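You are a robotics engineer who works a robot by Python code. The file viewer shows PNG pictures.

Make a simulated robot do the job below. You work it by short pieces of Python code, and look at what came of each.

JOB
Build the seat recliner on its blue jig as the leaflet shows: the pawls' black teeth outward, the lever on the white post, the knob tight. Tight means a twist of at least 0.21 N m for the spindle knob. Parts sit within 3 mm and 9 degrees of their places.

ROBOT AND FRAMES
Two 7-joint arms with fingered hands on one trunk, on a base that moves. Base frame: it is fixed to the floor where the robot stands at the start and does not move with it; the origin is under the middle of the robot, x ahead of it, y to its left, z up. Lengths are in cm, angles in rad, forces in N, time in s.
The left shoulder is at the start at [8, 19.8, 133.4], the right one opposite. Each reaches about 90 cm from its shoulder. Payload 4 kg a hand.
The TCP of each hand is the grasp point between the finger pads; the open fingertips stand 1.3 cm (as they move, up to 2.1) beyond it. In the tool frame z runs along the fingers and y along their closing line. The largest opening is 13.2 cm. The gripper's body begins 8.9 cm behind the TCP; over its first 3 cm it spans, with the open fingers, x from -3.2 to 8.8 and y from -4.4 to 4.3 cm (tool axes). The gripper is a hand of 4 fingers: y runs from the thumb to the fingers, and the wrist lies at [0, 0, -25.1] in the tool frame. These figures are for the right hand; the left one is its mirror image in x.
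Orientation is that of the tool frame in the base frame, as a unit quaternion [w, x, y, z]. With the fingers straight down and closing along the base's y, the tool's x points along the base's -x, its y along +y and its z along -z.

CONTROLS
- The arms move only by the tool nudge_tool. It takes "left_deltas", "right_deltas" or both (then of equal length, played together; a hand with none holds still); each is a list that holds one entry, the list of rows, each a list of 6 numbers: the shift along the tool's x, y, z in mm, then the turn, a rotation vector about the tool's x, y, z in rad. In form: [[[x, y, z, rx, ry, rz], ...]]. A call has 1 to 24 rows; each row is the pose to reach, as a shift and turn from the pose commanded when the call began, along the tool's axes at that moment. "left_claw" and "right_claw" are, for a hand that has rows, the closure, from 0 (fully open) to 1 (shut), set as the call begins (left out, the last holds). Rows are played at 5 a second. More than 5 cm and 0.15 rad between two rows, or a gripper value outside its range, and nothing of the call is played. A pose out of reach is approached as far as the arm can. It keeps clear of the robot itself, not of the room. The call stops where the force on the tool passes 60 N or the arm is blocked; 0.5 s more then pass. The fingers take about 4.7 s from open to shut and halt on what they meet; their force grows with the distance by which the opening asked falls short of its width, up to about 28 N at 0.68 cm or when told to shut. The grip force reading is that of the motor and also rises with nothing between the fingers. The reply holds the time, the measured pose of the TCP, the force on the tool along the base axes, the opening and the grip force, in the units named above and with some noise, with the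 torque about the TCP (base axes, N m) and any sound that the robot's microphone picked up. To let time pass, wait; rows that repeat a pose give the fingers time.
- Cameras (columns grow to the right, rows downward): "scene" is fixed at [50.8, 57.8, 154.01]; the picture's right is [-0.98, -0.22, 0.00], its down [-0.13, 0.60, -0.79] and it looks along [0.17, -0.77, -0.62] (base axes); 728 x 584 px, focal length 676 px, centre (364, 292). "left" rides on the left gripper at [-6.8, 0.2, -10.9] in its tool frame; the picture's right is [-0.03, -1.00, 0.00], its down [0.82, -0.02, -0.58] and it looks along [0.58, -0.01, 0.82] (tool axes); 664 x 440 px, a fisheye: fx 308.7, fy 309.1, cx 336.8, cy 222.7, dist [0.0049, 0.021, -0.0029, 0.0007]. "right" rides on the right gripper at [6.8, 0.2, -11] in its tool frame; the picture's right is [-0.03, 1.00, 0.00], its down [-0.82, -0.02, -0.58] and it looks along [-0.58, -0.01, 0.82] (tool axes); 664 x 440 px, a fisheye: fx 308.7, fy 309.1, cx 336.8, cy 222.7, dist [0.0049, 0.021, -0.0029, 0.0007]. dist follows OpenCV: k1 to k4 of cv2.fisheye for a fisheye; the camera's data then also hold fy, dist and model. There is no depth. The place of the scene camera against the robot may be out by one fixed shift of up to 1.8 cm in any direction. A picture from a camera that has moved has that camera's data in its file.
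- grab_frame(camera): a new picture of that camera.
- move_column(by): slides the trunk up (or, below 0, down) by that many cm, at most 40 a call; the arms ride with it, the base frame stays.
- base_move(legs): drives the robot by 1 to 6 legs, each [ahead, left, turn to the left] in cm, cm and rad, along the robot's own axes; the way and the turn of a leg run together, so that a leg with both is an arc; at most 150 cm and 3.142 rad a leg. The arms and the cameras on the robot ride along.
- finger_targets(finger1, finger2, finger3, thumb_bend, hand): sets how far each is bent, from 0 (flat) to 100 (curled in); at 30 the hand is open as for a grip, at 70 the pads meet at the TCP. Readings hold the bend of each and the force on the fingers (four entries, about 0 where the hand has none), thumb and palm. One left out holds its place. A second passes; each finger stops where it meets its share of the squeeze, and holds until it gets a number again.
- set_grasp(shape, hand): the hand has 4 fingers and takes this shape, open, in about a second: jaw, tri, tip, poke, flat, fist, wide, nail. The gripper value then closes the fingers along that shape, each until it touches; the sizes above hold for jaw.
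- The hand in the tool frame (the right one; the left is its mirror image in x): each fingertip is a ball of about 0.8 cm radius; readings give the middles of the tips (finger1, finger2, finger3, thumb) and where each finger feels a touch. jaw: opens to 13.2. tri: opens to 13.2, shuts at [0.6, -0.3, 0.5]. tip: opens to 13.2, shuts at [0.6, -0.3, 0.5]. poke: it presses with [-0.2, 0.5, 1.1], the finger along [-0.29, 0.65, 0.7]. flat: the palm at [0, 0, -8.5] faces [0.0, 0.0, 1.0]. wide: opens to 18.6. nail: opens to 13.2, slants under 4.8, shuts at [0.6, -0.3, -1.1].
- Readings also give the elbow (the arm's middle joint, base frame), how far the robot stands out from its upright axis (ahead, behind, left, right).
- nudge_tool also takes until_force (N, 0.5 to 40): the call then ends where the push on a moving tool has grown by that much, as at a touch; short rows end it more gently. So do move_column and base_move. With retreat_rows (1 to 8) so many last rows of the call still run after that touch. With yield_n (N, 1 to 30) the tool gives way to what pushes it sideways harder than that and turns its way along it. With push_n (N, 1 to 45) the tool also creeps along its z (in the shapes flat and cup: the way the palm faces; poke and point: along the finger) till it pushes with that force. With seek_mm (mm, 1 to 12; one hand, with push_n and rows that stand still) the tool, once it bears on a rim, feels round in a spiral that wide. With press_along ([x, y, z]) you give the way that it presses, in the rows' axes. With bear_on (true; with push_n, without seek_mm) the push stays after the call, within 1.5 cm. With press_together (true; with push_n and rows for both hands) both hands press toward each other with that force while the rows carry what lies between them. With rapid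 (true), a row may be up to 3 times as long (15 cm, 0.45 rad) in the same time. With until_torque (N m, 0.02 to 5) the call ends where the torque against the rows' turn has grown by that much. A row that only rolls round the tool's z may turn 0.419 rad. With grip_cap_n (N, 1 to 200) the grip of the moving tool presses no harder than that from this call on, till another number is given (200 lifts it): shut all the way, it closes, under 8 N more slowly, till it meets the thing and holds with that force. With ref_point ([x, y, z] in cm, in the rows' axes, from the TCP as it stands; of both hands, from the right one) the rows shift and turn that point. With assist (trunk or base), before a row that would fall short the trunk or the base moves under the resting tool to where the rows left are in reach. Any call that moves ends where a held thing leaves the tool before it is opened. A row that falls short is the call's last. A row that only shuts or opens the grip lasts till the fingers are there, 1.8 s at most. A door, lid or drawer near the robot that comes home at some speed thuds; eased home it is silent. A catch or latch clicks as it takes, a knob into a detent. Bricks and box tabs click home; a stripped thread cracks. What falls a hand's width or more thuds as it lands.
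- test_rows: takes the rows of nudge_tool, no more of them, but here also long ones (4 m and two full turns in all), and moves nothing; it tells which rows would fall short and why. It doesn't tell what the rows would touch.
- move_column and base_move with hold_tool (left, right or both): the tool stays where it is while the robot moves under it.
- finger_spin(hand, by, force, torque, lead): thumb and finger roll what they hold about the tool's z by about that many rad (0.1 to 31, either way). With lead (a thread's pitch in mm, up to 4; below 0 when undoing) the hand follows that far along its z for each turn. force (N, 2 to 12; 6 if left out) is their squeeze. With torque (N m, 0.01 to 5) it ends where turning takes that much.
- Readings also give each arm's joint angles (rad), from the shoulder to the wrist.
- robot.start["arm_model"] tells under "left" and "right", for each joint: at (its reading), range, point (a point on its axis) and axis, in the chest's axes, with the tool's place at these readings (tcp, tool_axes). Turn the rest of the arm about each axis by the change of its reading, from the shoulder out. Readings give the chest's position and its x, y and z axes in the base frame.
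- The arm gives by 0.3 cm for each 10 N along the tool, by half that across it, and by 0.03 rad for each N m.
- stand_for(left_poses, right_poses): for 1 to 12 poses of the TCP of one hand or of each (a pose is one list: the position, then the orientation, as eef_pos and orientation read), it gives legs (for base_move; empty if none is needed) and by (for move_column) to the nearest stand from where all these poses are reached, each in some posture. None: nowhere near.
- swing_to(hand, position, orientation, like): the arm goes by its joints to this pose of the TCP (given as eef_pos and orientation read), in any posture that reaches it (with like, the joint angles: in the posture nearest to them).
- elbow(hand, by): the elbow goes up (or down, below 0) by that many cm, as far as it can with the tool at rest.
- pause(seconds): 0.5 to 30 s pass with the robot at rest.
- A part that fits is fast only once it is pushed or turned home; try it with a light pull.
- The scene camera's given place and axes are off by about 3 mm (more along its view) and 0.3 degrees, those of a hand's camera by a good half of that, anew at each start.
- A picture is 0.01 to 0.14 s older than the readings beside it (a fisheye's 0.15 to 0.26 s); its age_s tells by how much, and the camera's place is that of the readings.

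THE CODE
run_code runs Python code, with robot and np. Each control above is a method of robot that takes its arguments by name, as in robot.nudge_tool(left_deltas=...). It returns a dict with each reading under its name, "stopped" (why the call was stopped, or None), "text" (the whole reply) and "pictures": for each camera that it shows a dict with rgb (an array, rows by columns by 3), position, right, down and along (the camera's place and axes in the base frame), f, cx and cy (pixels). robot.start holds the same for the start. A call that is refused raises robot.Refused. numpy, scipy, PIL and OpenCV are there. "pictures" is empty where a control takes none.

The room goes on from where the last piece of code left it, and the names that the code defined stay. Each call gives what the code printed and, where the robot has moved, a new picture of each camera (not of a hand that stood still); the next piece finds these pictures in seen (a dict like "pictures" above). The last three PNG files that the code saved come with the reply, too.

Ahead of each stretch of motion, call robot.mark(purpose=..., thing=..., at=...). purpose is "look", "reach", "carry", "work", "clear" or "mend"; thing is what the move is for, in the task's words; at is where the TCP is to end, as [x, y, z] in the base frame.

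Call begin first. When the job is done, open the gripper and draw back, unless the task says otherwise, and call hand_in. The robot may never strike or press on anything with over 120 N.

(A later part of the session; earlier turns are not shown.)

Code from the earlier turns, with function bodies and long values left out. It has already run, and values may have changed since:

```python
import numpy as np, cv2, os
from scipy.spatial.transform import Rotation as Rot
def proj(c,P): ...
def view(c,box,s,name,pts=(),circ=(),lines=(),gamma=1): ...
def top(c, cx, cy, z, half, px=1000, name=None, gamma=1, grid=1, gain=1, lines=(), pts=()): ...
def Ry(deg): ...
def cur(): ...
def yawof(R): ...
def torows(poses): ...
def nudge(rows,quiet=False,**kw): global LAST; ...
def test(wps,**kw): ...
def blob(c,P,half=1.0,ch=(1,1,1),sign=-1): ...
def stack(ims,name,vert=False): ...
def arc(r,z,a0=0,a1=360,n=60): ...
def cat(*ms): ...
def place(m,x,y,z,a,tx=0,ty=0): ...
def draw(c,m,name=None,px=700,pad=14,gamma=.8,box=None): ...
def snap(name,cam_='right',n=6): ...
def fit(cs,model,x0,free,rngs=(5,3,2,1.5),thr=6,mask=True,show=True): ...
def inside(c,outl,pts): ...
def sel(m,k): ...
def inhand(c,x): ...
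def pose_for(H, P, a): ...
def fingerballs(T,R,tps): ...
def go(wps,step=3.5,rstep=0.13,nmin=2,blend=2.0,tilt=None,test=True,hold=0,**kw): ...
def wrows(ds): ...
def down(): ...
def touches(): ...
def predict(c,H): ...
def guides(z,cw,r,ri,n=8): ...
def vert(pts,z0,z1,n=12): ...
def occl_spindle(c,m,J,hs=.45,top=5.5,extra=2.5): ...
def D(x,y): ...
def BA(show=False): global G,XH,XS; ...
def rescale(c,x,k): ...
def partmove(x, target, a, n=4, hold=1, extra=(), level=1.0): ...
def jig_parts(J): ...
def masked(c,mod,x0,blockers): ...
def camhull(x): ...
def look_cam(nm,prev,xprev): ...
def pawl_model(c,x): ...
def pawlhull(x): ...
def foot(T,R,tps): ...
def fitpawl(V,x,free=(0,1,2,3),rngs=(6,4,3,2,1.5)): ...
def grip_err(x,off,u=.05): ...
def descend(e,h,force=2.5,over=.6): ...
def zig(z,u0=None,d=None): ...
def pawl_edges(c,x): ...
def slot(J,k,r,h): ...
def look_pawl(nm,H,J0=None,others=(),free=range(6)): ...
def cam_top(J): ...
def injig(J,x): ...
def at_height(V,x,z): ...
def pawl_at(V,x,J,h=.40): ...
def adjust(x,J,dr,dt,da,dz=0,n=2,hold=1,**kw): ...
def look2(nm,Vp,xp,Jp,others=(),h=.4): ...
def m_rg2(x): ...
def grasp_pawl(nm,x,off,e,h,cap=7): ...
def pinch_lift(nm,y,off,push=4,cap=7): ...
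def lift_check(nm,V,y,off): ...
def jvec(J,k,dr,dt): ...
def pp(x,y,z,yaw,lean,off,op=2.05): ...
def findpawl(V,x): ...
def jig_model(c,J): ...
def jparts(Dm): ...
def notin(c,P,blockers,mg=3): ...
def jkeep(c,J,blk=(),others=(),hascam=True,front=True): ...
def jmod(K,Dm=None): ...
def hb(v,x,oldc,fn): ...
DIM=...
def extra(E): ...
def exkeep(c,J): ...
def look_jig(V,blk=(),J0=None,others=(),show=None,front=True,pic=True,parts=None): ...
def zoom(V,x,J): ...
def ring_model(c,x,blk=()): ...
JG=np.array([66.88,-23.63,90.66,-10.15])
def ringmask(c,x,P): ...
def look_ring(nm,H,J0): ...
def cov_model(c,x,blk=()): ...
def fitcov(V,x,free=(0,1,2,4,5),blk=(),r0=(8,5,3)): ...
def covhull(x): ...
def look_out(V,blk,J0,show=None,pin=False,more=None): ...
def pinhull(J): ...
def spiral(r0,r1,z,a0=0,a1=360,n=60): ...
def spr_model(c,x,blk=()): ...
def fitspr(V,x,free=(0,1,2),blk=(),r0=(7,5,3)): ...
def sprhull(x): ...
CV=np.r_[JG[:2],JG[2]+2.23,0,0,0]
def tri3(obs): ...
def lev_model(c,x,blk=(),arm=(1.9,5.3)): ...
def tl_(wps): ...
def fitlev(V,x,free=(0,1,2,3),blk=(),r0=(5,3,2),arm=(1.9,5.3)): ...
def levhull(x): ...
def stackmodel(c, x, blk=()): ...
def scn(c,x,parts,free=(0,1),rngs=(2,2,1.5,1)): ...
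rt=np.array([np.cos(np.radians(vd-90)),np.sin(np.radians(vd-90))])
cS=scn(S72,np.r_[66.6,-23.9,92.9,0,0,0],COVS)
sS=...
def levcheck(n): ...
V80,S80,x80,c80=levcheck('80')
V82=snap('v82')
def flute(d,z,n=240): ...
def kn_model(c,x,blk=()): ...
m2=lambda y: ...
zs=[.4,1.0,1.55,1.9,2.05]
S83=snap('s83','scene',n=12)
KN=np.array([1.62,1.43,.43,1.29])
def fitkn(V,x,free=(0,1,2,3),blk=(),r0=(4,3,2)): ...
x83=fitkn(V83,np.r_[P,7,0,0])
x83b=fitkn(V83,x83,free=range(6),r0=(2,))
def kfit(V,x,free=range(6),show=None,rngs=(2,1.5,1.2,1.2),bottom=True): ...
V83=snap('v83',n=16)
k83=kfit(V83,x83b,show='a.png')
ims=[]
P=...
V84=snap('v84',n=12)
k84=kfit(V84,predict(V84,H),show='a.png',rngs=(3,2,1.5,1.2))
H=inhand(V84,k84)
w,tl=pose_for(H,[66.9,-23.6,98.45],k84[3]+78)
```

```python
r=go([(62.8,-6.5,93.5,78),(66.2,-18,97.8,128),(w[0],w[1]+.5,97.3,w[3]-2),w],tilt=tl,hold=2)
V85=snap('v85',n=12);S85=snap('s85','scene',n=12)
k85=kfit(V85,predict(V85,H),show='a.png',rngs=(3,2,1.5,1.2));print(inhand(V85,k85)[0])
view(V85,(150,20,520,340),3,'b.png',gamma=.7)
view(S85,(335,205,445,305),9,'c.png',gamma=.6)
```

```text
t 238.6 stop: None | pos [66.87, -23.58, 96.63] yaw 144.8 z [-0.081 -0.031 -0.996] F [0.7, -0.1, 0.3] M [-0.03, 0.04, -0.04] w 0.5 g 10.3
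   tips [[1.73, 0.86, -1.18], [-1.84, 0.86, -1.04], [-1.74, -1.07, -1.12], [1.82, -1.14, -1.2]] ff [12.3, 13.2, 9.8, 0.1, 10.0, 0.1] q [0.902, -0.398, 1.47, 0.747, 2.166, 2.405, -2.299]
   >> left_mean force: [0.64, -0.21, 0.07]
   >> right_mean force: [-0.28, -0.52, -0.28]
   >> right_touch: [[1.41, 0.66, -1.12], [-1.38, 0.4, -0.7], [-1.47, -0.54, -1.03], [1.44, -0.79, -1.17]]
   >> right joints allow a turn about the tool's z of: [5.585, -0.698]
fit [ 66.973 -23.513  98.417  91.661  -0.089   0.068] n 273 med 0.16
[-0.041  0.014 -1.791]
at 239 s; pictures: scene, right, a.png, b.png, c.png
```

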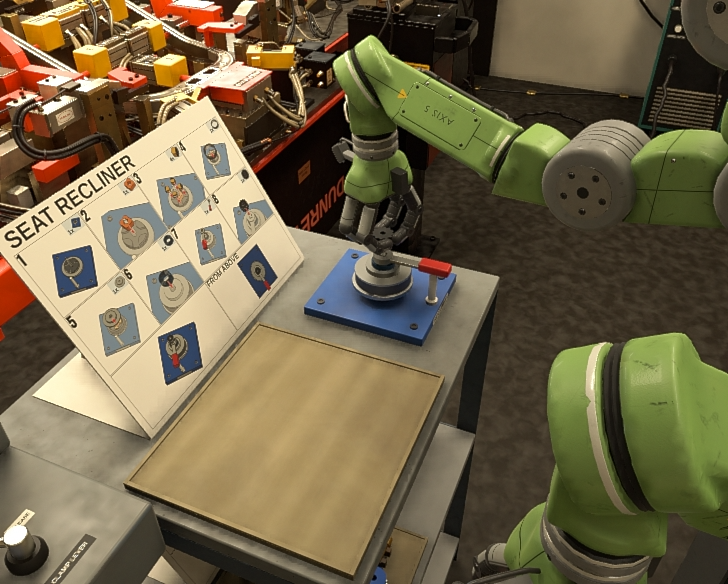

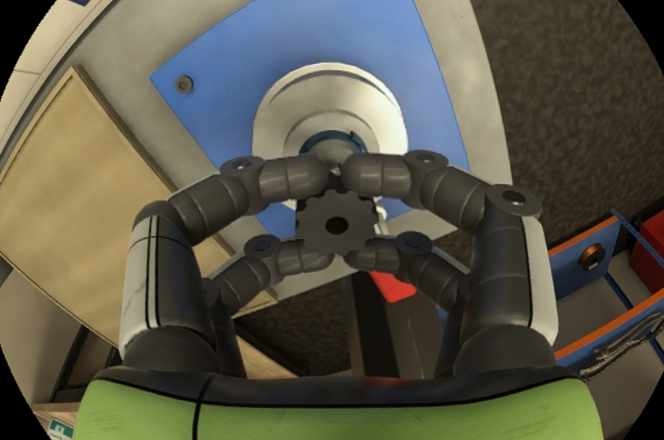

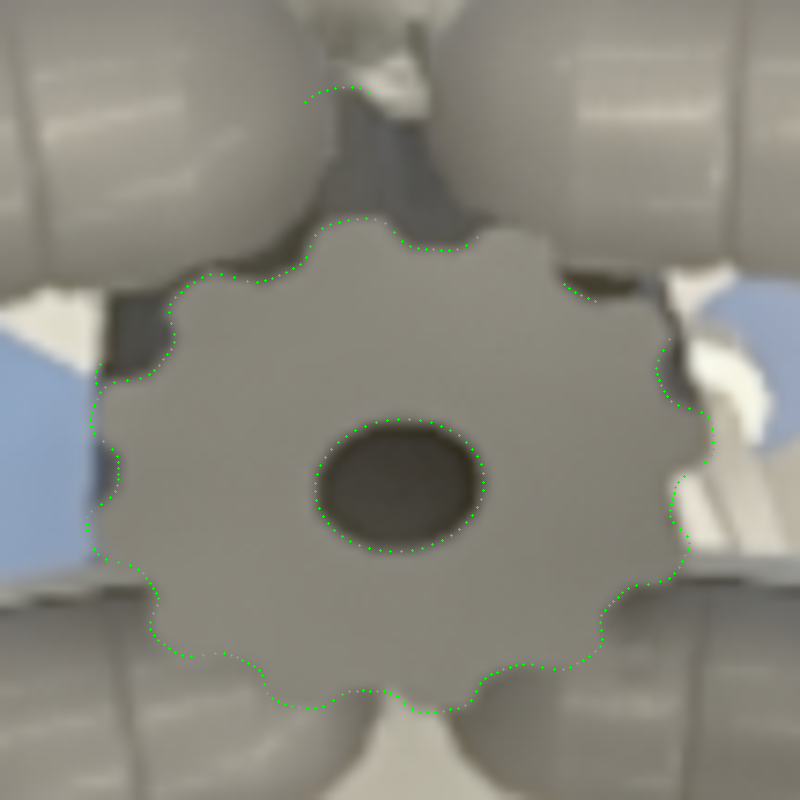

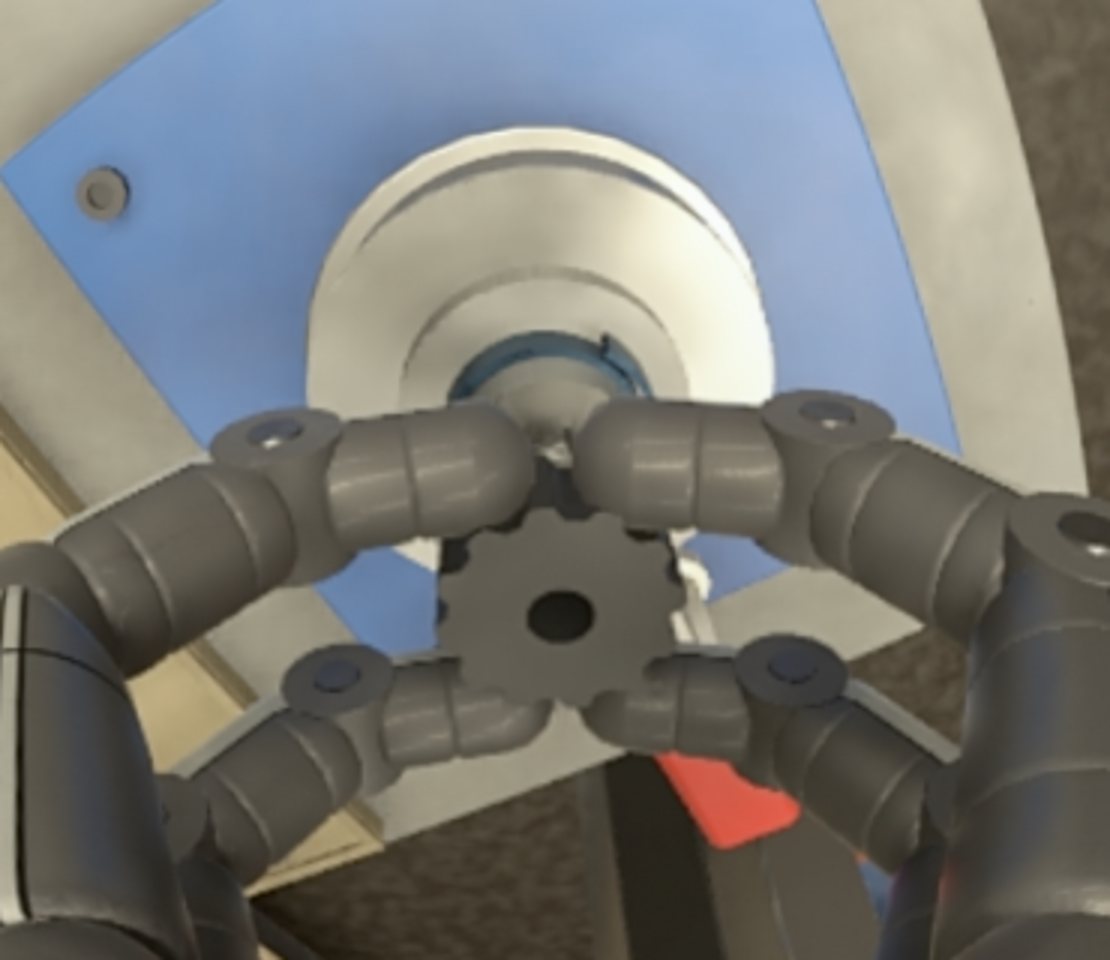

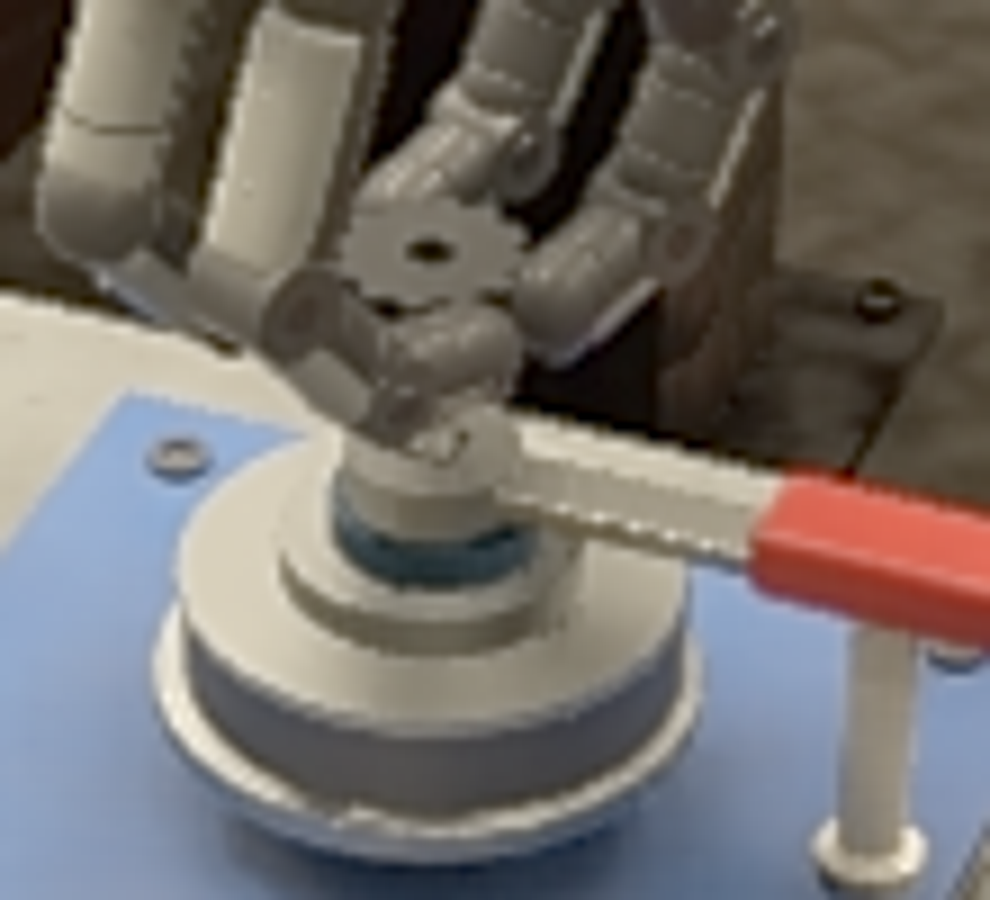

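```python
def knhull(x):return place(cat(arc(1.65,0),arc(1.65,-1.35)),*x[:6])[0]
LV=np.r_[JG[:2],JG[2]+3.95,-10.15,0,0]
def fmask(V,P,mg=.2):
    k=np.ones(len(P),bool)
    for W_,rad in fingerballs(V['tcp'],V['R'],V['tips']):k&=np.linalg.norm(proj(V,P)-proj(V,W_),axis=1)>(rad+mg)*V['f']/np.linalg.norm(W_-V['position'])
    return k
def kncheck(V,S,k):
    J=look_out(V,[covhull(CV),knhull(k)]+levhull(LV),JG,None,pin=False)
    x=np.r_[J[:2],J[2]+2.2,0,0,0];blk=[knhull(k)]+levhull(LV)
    c=fit([V],stackmodel(V,x,blk),x,[0,1,2],rngs=(3,2,1.5),thr=3)
    hd=arc(1.523,0,n=120);x=np.r_[J[:2],c[2]+1.72,0,0,0];hd=sel(hd,notin(V,place(hd,*x)[0],[knhull(k)]))
    l=fit([V],lambda y:place(hd,*y),x,[0,1],rngs=(3,2,1.5),thr=3)
    draw(V,cat(stackmodel(V,c,blk)(c),place(hd,*l),place(arc(DIM[7],-DIM[6],n=120),*J)),'b.png',px=900)
    P=blob(S,[66.7,-23.9,k[2]],half=.75)[1]
    print('knob-J',k[:3]-J[:3],'knob-cover',k[:3]-c[:3],'knob-head',k[:3]-l[:3]);print('scene',P[:2]-cS[:2],P[:2]-sS[:2],'along',(P[:2]-cS[:2])@rt,(P[:2]-sS[:2])@rt)
    return J,c
J85,c85=kncheck(V85,S85,k85)
pinS=blob(S80,[66.7,-23.85,96.03],half=.6,sign=1)[1];print('pin',pinS[:2]-cS[:2],(pinS[:2]-cS[:2])@rt)
stack([top(S80,66.7,-23.85,96.03,2,600,grid=.5,pts=[pinS]),top(S85,66.7,-23.85,k85[2],2,600,grid=.5,gamma=.5)],'c.png')
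```

```text
fit [ 66.966 -23.666  90.619 -10.15    0.      0.   ] n 68 med 0.19
fit [ 67.005 -23.683  92.623   0.      0.      0.   ] n 91 med 0.58
fit [ 67.112 -23.804  94.343   0.      0.      0.   ] n 34 med 0.15
knob-J [0.007 0.154 7.798] knob-cover [-0.032  0.171  5.794] knob-head [-0.138  0.292  4.074]
scene [0.126 0.132] [0.081 0.061] along 0.14937022384328416 0.09118019161841617
pin [0.038 0.147] 0.06604387956995698
at 239 s; pictures: a.png, b.png, c.png
```

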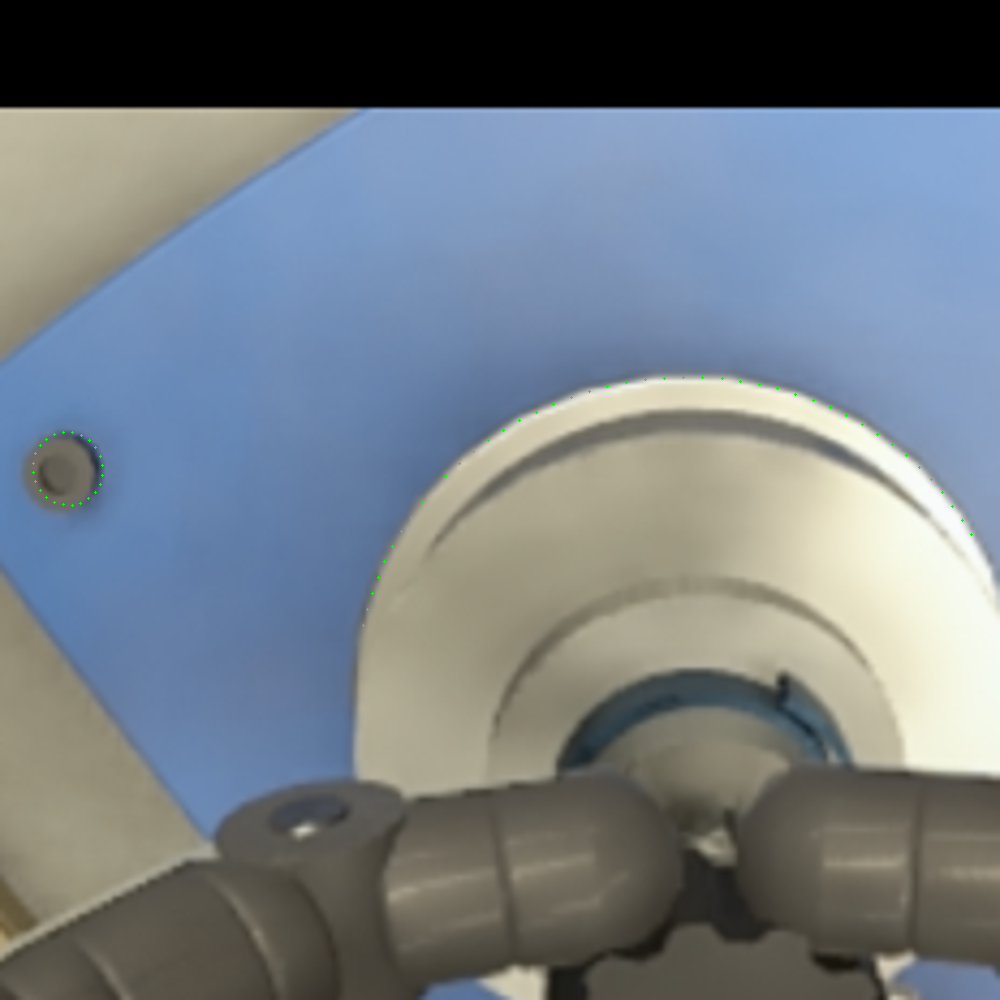

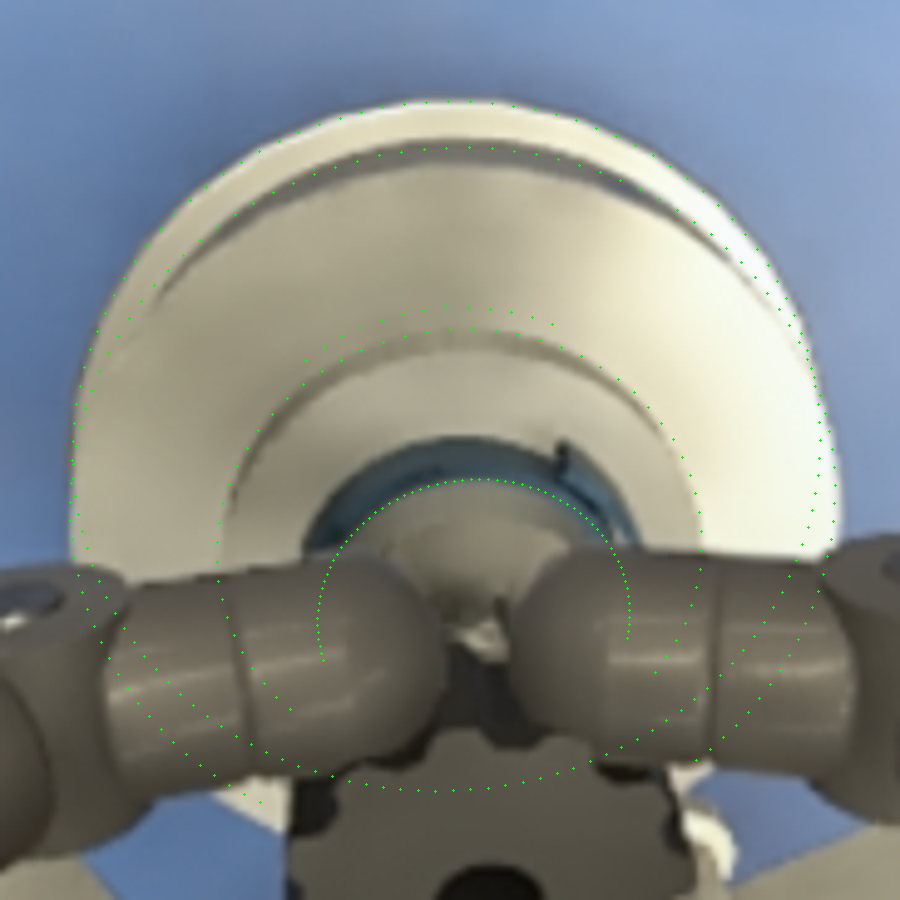

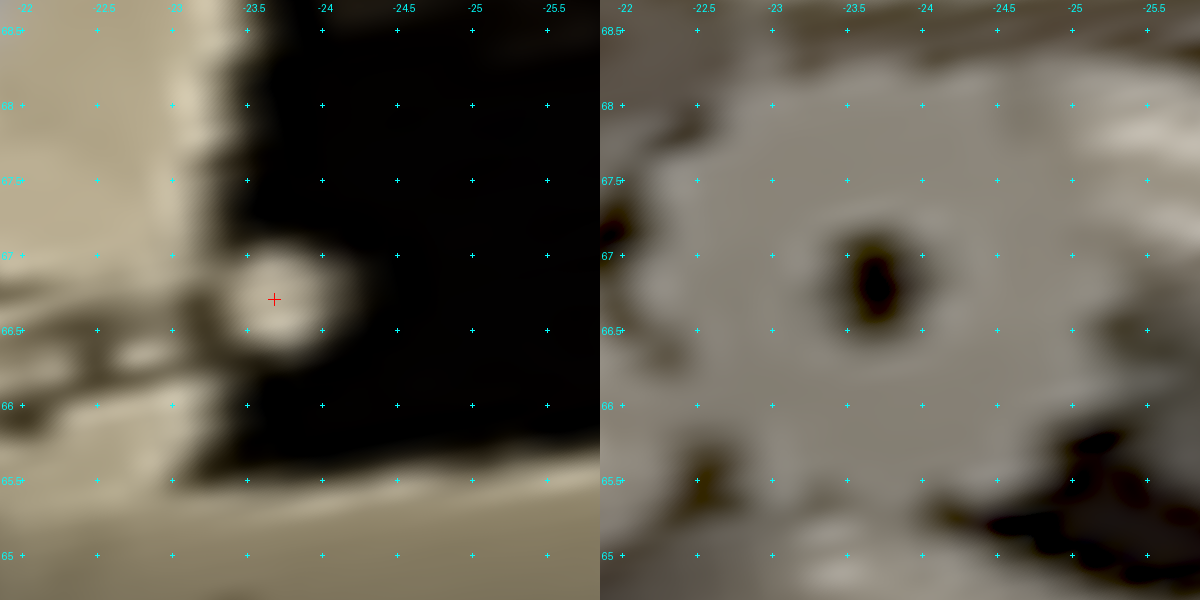

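```python
zs=[.1,.28,.45,.6,.72,.84,.96,1.08,1.2,1.32,1.44,1.56,1.68,1.8,1.92,2.04]
r=nudge(wrows([(-.06,-.125,-z) for i,z in enumerate(zs)]),until_force=3)
V86=snap('v86',n=12);S86=snap('s86','scene',n=12)
k86=kfit(V86,predict(V86,H),rngs=(3,2,1.5,1.2));print(inhand(V86,k86)[0])
def kncheck(V,S,k):
    J=look_out(V,[covhull(CV),knhull(k)]+levhull(LV),JG,None,pin=False)
    P=blob(S,[66.7,-23.8,k[2]],half=.75)[1]
    d=(k-J)[:2];v=(J[:3]-V['position'])[:2];v/=np.linalg.norm(v);la=np.array([v[1],-v[0]])
    print('knob-J',k[:3]-J[:3],'lat',la,d@la,'scene',P[:2]-pinS[:2],'along',(P[:2]-pinS[:2])@rt)
    a=view(V,(230,50,440,290),3.75,'a.png',gamma=.6);b=view(S,(345,210,435,300),10,'a.png',gamma=.6);stack([a,b],'a.png')
    return J
J86=kncheck(V86,S86,k86)
```

```text
t 242.1 stop: stopped in row 15 (right hand): the force on the tool changed by as much as was asked; the commanded pose now lies on the row's line, as far along as the tool got | pos [66.79, -23.77, 94.87] yaw 144.8 z [-0.081 -0.031 -0.996] F [1.4, 0.7, -0.7] M [0.0, 0.04, -0.04] w 0.48 g 10.4
   tips [[1.81, 0.91, -1.1], [-1.84, 0.86, -1.04], [-1.74, -1.07, -1.12], [1.82, -1.14, -1.2]] ff [11.9, 12.5, 9.9, 0.1, 10.9, 0.0] q [0.906, -0.393, 1.414, 0.771, 2.203, 2.353, -2.264]
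   >> right_touch: [[1.43, 0.61, -1.13], [-1.32, 0.45, -0.69], [-1.41, -0.67, -0.99], [1.34, -0.78, -1.09]]
   >> right joints allow a turn about the tool's z of: [5.585, -0.873]
   >> stopped in row 15 (right hand): the force on the tool changed by as much as was asked; the commanded pose now lies on the row's line, as far along as the tool got
fit [ 66.913 -23.706  96.669  91.654  -0.191  -0.36 ] n 287 med 0.17
[-0.023  0.007 -1.804]
fit [ 66.992 -23.741  90.478 -10.15    0.      0.   ] n 69 med 0.21
knob-J [-0.079  0.035  6.191] lat [0.527 0.85 ] -0.012204560272795833 scene [ 0.023 -0.195] along -0.014970391694216273
at 242 s; pictures: scene, right, a.png
```

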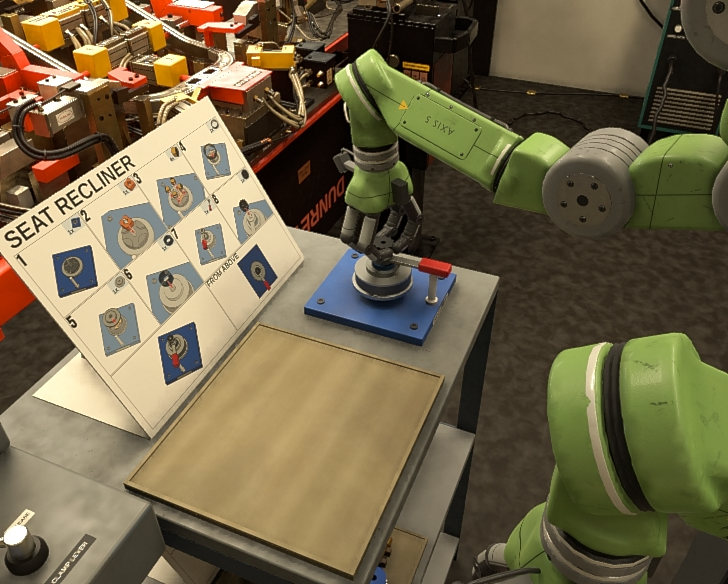

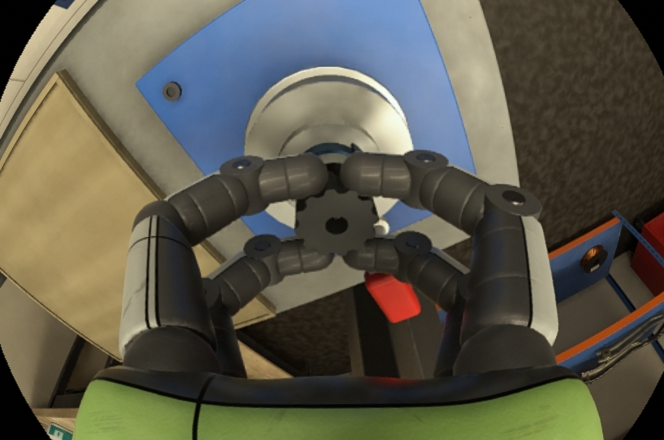

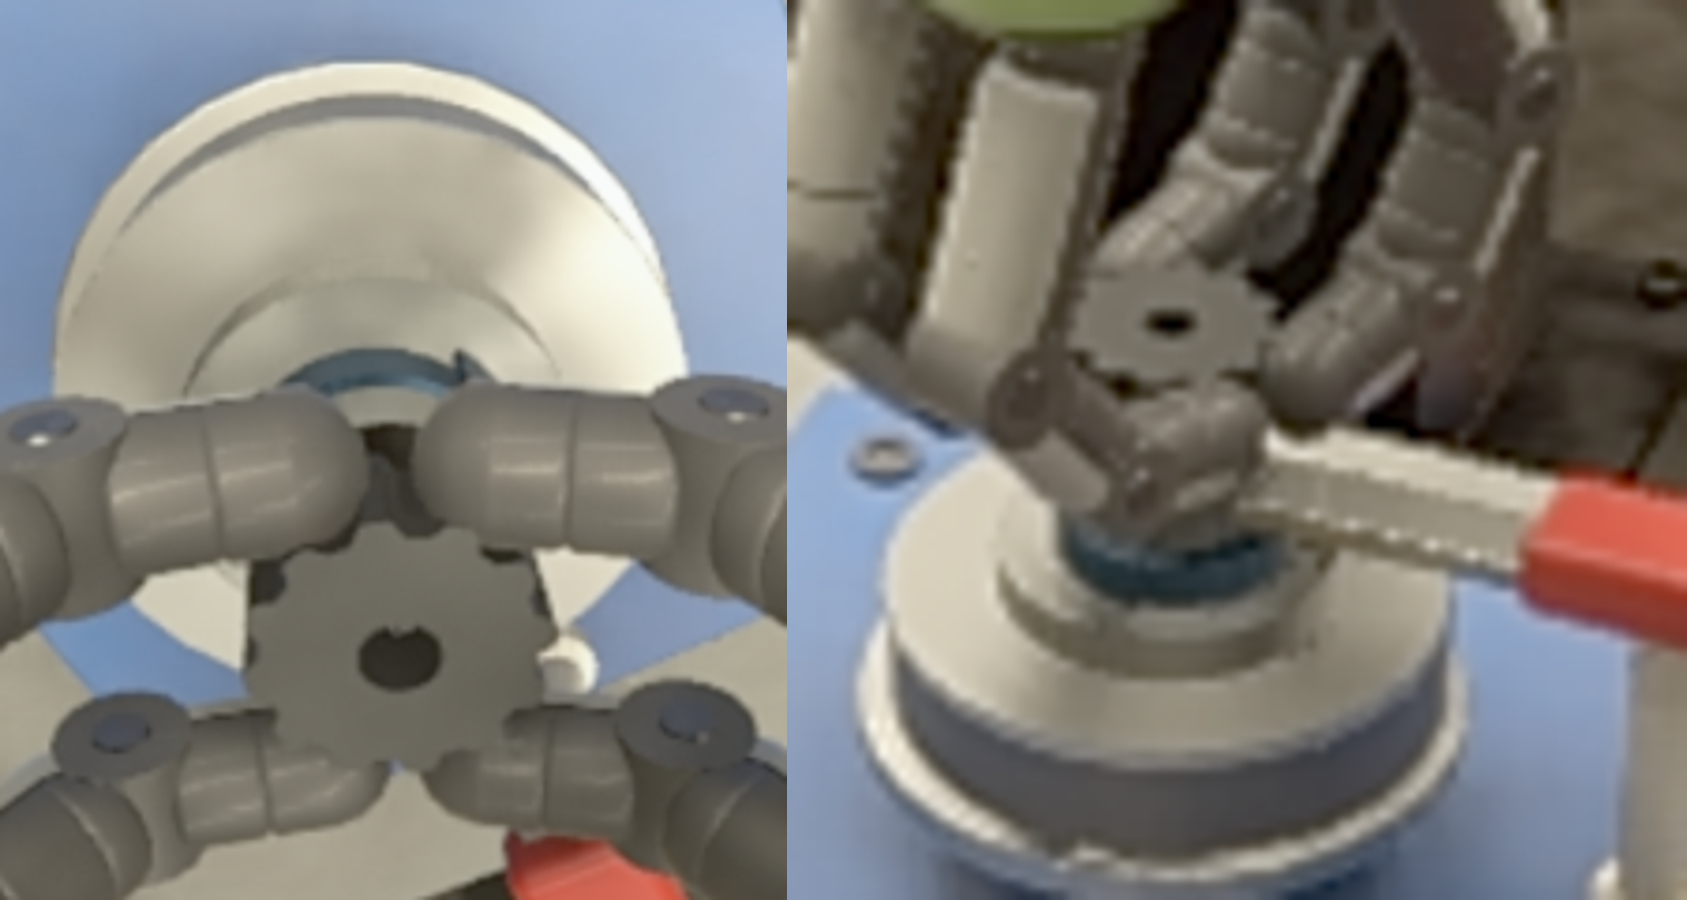

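```python
robot.mark(purpose='work',thing='spindle knob',at=[66.85,-23.7,94.5])
def turnrows(angs,ref,dz=0,shift=(0,0)):
    P0,R0_=cur();C=P0+R0_.apply(ref);ps=[]
    for a in angs:
        Ra=Rot.from_euler('z',-a);u=a/angs[-1];ps.append((C+Ra.apply(P0-C)+np.r_[shift,dz]*u,Ra*R0_))
    return torows(ps)
ref=np.array([-.01,-.11,-1.13])
angs=np.cumsum([.05,.1]+[.147]*21+[.1])
rows=turnrows(angs,ref)
t=robot.test_rows(right_deltas=[rows]);print(t['text'])
r=nudge(rows,push_n=3,press_along=down(),until_torque=.2)
V87=snap('v87',n=12);S87=snap('s87','scene',n=12)
k87=kfit(V87,predict(V87,H),rngs=(3,2,1.5,1.2));print(inhand(V87,k87)[0],predict(V87,H))
J87=kncheck(V87,S87,k87)
```

```text
right hand would fall short: row 23, 24 (row 23: joint 3, 7 at its end (1 is at the shoulder); short by 0.1 cm and 2.094 rad; another posture of the arm reaches the last pose; with assist the robot looks for a place from which the rows are in reach)
right fingertips at the last pose, as now bent (base frame): [[66.3, -21.6, 96.1], [68.8, -24.2, 96.2], [67.4, -25.6, 96.1], [64.9, -23.0, 96.0]]
t 247.3 stop: None | pos [67.16, -23.53, 94.93] yaw -46.4 z [ 0.094  0.012 -0.995] F [3.2, -0.7, 2.3] M [0.0, 0.07, 0.03] w 0.45 g 9.7
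   tips [[1.81, 0.75, -1.15], [-1.84, 0.86, -1.04], [-1.82, -0.85, -1.05], [1.82, -1.14, -1.2]] ff [16.4, 14.7, 13.2, 0.1, 9.7, 0.1] q [0.972, -0.15, 0.649, 1.576, 2.091, 2.653, 0.817]
   >> right_touch: [[1.38, 0.6, -1.09], [-1.39, 0.39, -0.73], [-1.36, -0.65, -1.08], [1.45, -0.77, -1.1]]
   >> right joints allow a turn about the tool's z of: [2.269, -4.189]
fit [ 67.005 -23.58   96.74  -98.193   0.238  -0.472] n 279 med 0.14
[-0.032 -0.008 -1.817] [ 67.024 -23.567  96.727 -99.672  -0.243  -0.194]
fit [ 67.085 -23.593  89.996 -10.15    0.      0.   ] n 61 med 0.31
knob-J [-0.08   0.013  6.744] lat [-0.674 -0.738] 0.044674120176755094 scene [-0.018 -0.016] along -0.02078179394536077
at 247 s; pictures: scene, right, a.png
```

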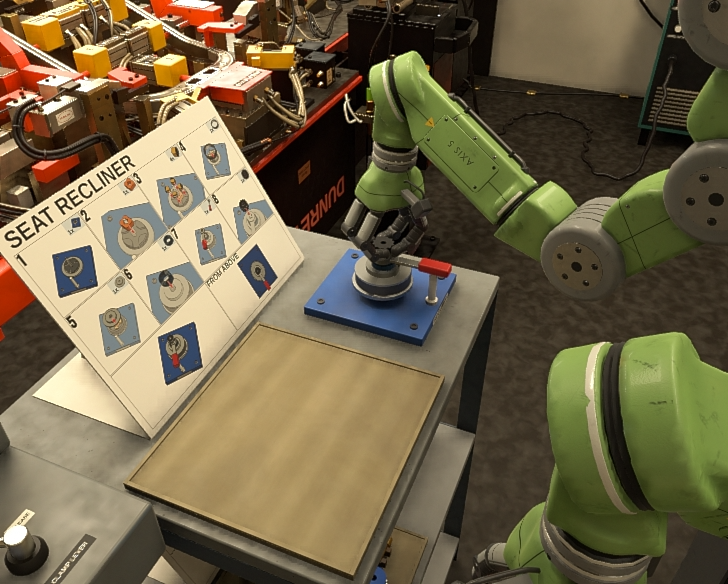

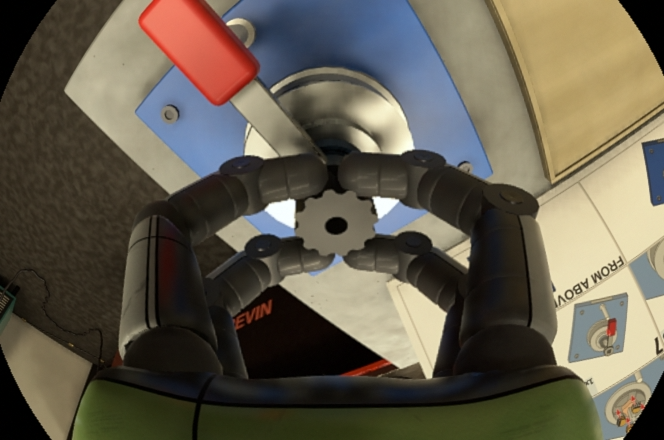

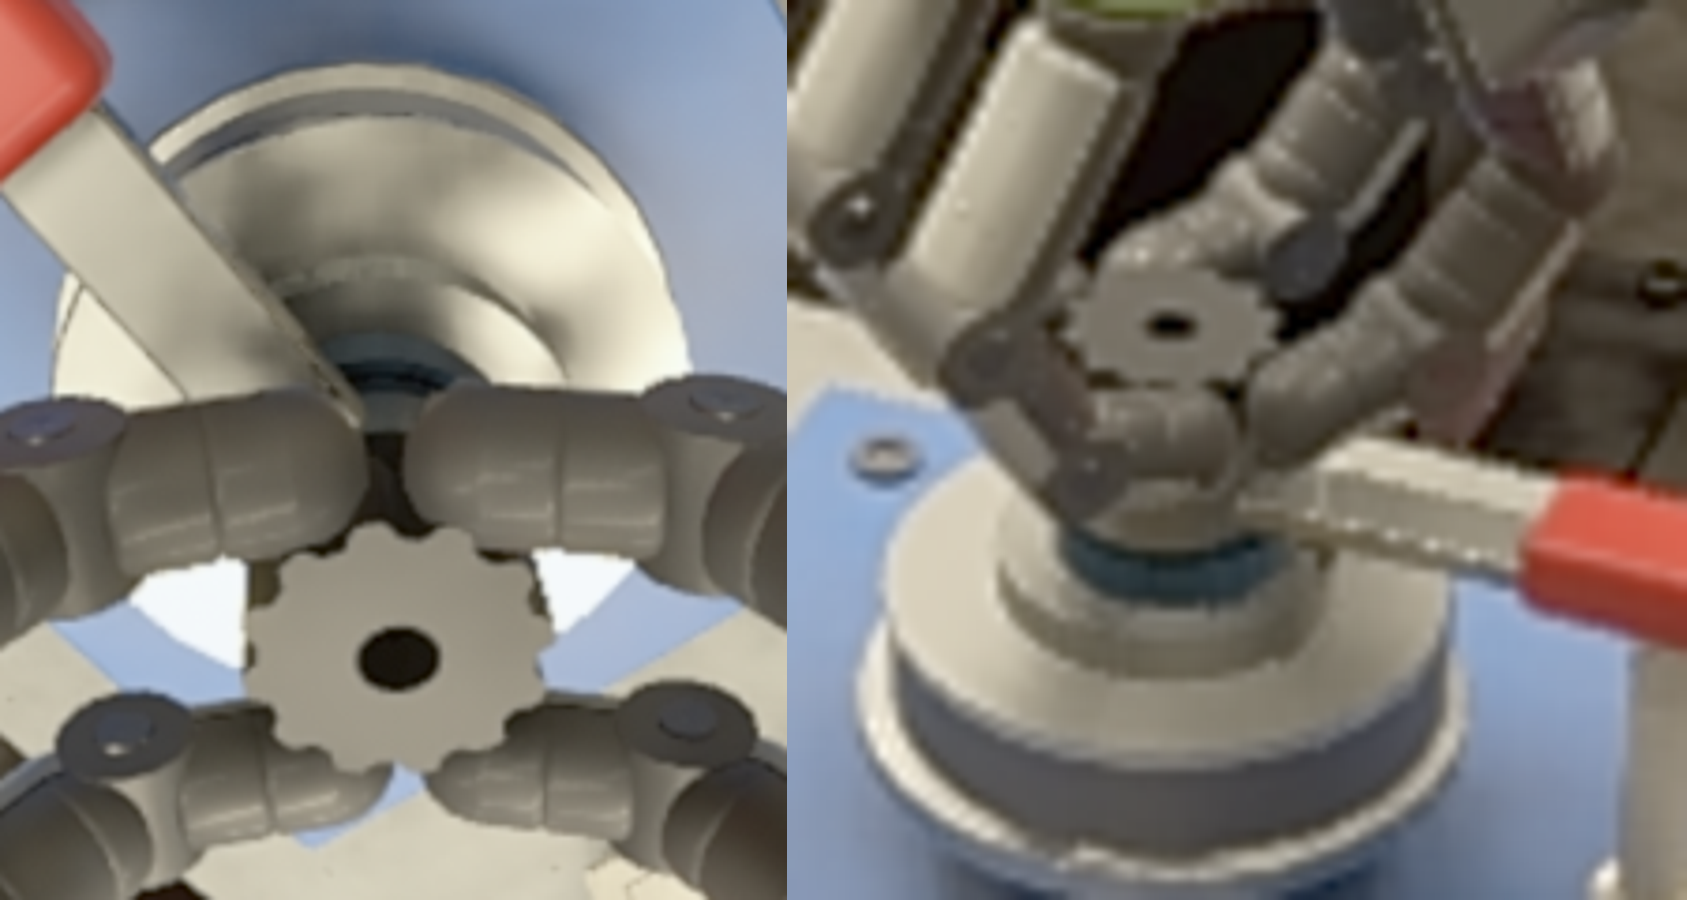

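```python
def kz(S):
    P=blob(S,[66.7,-23.8,kz.last],half=.75)[1];kz.last=P[2]-(P[1]-pinS[1])/1.41;return kz.last
kz.last=96.7;print(kz(S86),kz(S87))
angs=np.cumsum([.06,.12]+[.147]*12+[.08])
rows=turnrows(angs,ref,shift=(.05,0))
t=robot.test_rows(right_deltas=[rows]);print(t['text'].split('\n')[0])
assert 'right hand would fall short' not in t
r=nudge(rows,push_n=3,press_along=down(),until_torque=.2)
V88=snap('v88',n=12);S88=snap('s88','scene',n=12)
k88=kfit(V88,predict(V88,inhand(V87,k87)),rngs=(3,2,1.5,1.2));print(inhand(V88,k88)[0],kz(S88))
def pics(V,S):stack([view(V,(230,50,440,290),3.75,'a.png',gamma=.6),view(S,(345,210,435,300),10,'a.png',gamma=.6)],'a.png')
pics(V88,S88)
```

```text
96.80625013755855 96.74943342381756
every row is in reach
t 250.6 stop: None | pos [66.94, -23.87, 94.89] yaw -162.5 z [-0.042 -0.083 -0.996] F [-0.7, -0.4, 2.7] M [0.06, -0.08, 0.01] w 0.43 g 9.5
   tips [[1.74, 0.89, -1.2], [-1.84, 0.86, -1.04], [-1.82, -0.85, -1.05], [1.89, -1.01, -1.21]] ff [16.0, 12.9, 13.6, 0.0, 10.1, 0.0] q [0.885, -0.063, 0.592, 1.536, 1.719, 2.883, 2.642]
   >> right_touch: [[1.39, 0.6, -1.14], [-1.38, 0.48, -0.74], [-1.34, -0.69, -1.0], [1.29, -0.74, -1.05]]
   >> right joints allow a turn about the tool's z of: [0.349, -6.283]
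fit [ 66.974 -23.732  96.728 145.76    0.169   0.029] n 276 med 0.15
[-0.046  0.002 -1.843] 96.71606311707586
at 251 s; pictures: scene, right, a.png
```

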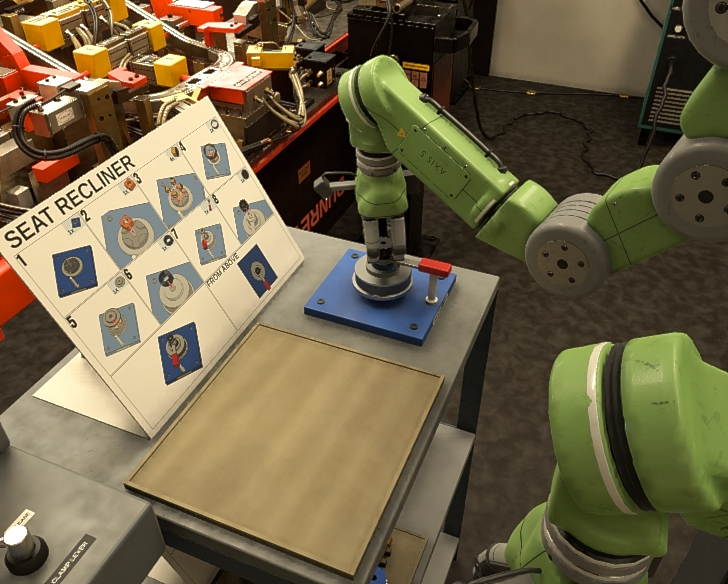

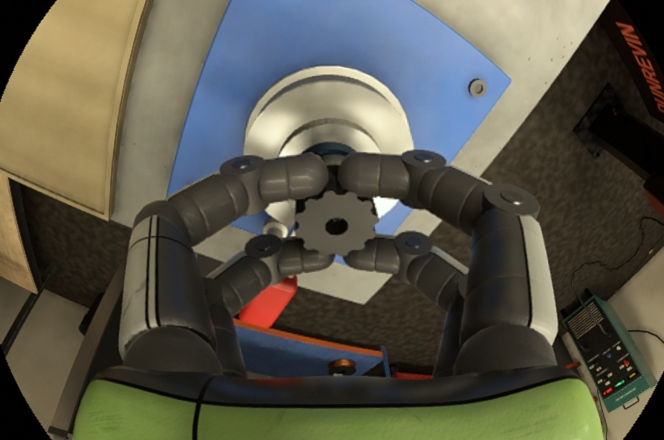

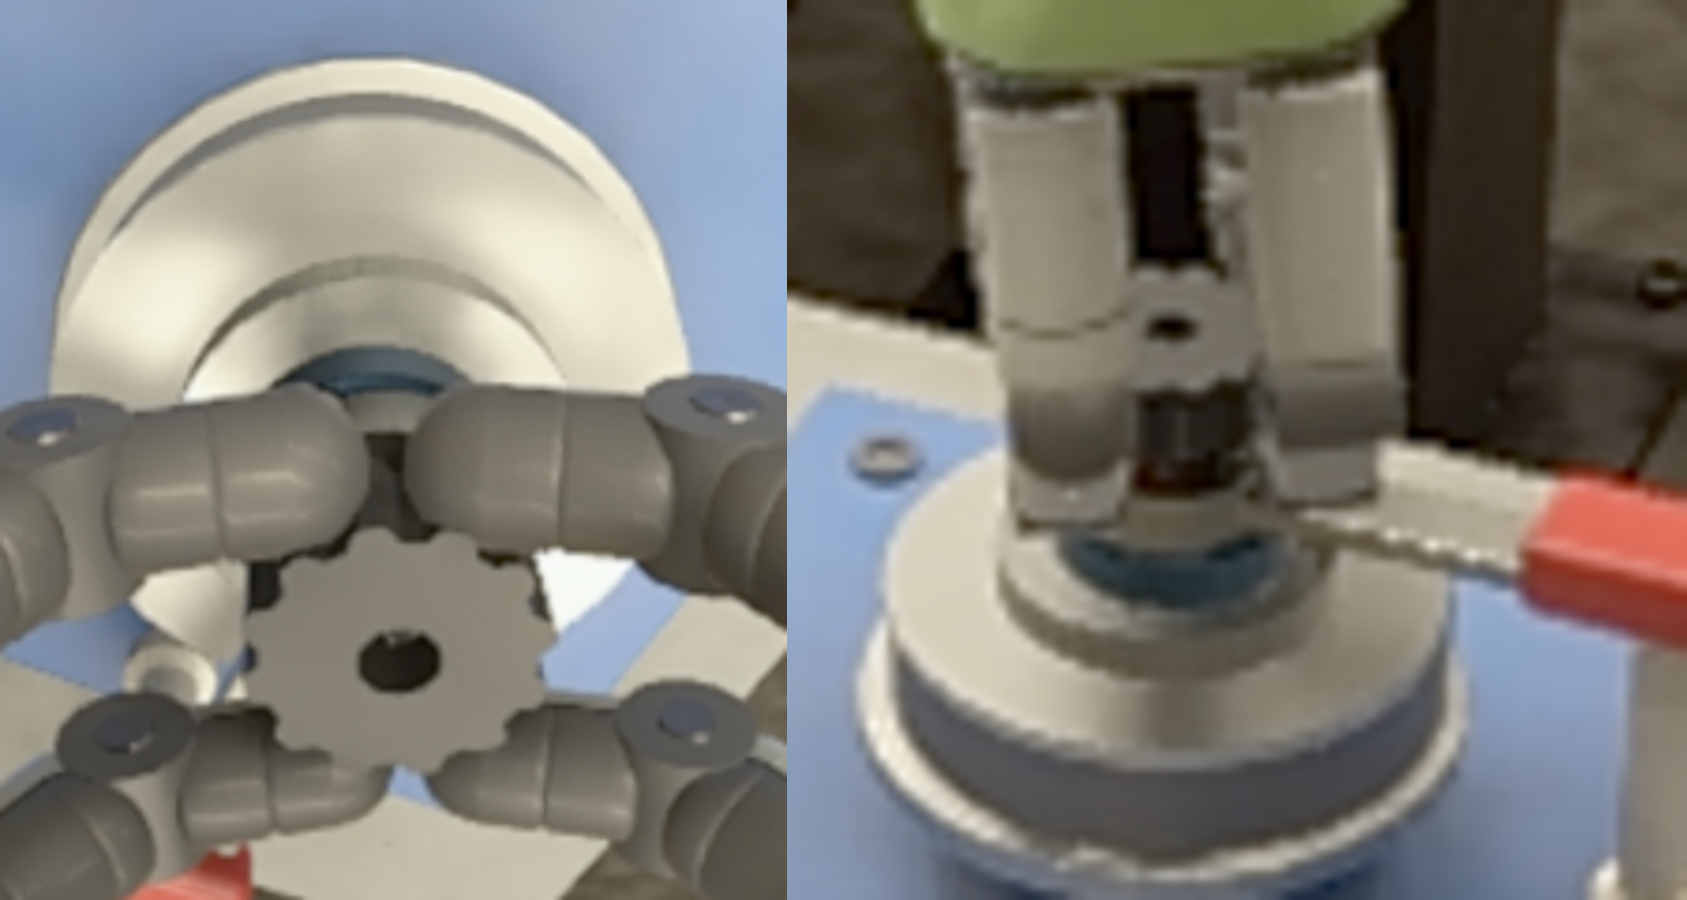

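```python
P0,R0=cur();y0=yawof(R0);t0=(R0*Ry(y0).inv()).as_rotvec();T1=np.array([66.93,-23.65,P0[2]+.12])
ps=[(P0+(T1-P0)*u,Rot.from_rotvec(t0*(1-u))*Ry(y0+dy)) for u,dy in((0,0),(0,0),(.25,1),(.65,6),(1,13))]
r=nudge(torows(ps),right_claw=.8)
def rolls(a,step=.41):
    n=int(np.ceil(abs(a)/step+1.0));v=np.ones(n);v[0]=v[-1]=.5;return [[0,0,0,0,0,float(x)] for x in a*np.cumsum(v)/v.sum()]
rows=rolls(-np.radians(150-(y0+13)))
t=robot.test_rows(right_deltas=[rows]);print(t['text'].split('\n')[0]);assert 'right hand would fall short' not in t
r=nudge(rows+rows[-1:])
V89=snap('v89',n=12);S89=snap('s89','scene',n=12)
k89=kfit(V89,np.r_[blob(V89,k88[:3],half=.8)[1],k88[3],0,0],rngs=(3,2,1.5,1.2));print(inhand(V89,k89)[0],kz(S89))
pics(V89,S89)
```

```text
t 253.0 stop: None | pos [66.95, -23.59, 94.95] yaw -149.5 z [ 0.006 -0.007 -1.   ] F [0.7, 0.6, 0.2] M [0.03, -0.03, 0.0] w 2.77 g 0.1
   tips [[1.81, 2.16, -1.08], [-1.85, 2.16, -1.14], [-1.73, -2.19, -1.08], [1.86, -2.1, -1.13]] ff [0.0, 0.0, 0.0, 0.1, 0.0, 0.0] q [0.937, -0.089, 0.625, 1.532, 1.843, 2.861, 2.435]
   >> right joints allow a turn about the tool's z of: [0.524, -5.934]
every row is in reach
t 256.3 stop: None | pos [66.89, -23.64, 94.82] yaw 150.1 z [-0.001 -0.004 -1.   ] F [0.6, 0.3, 0.2] M [-0.01, -0.01, -0.02] w 2.77 g 0.1
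   tips [[1.81, 2.16, -1.08], [-1.85, 2.16, -1.14], [-1.73, -2.19, -1.08], [1.86, -2.1, -1.13]] ff [0.0, 0.0, 0.0, 0.0, 0.0, 0.1] q [0.937, -0.482, 1.482, 0.784, 2.344, 2.229, -2.292]
   >> right joints allow a turn about the tool's z of: [5.76, -0.698]
fit [ 66.843 -23.757  96.583 144.56    0.172  -0.58 ] n 332 med 0.16
[ 0.02   0.131 -1.763] 96.71925309461948
at 256 s; pictures: scene, right, a.png
```

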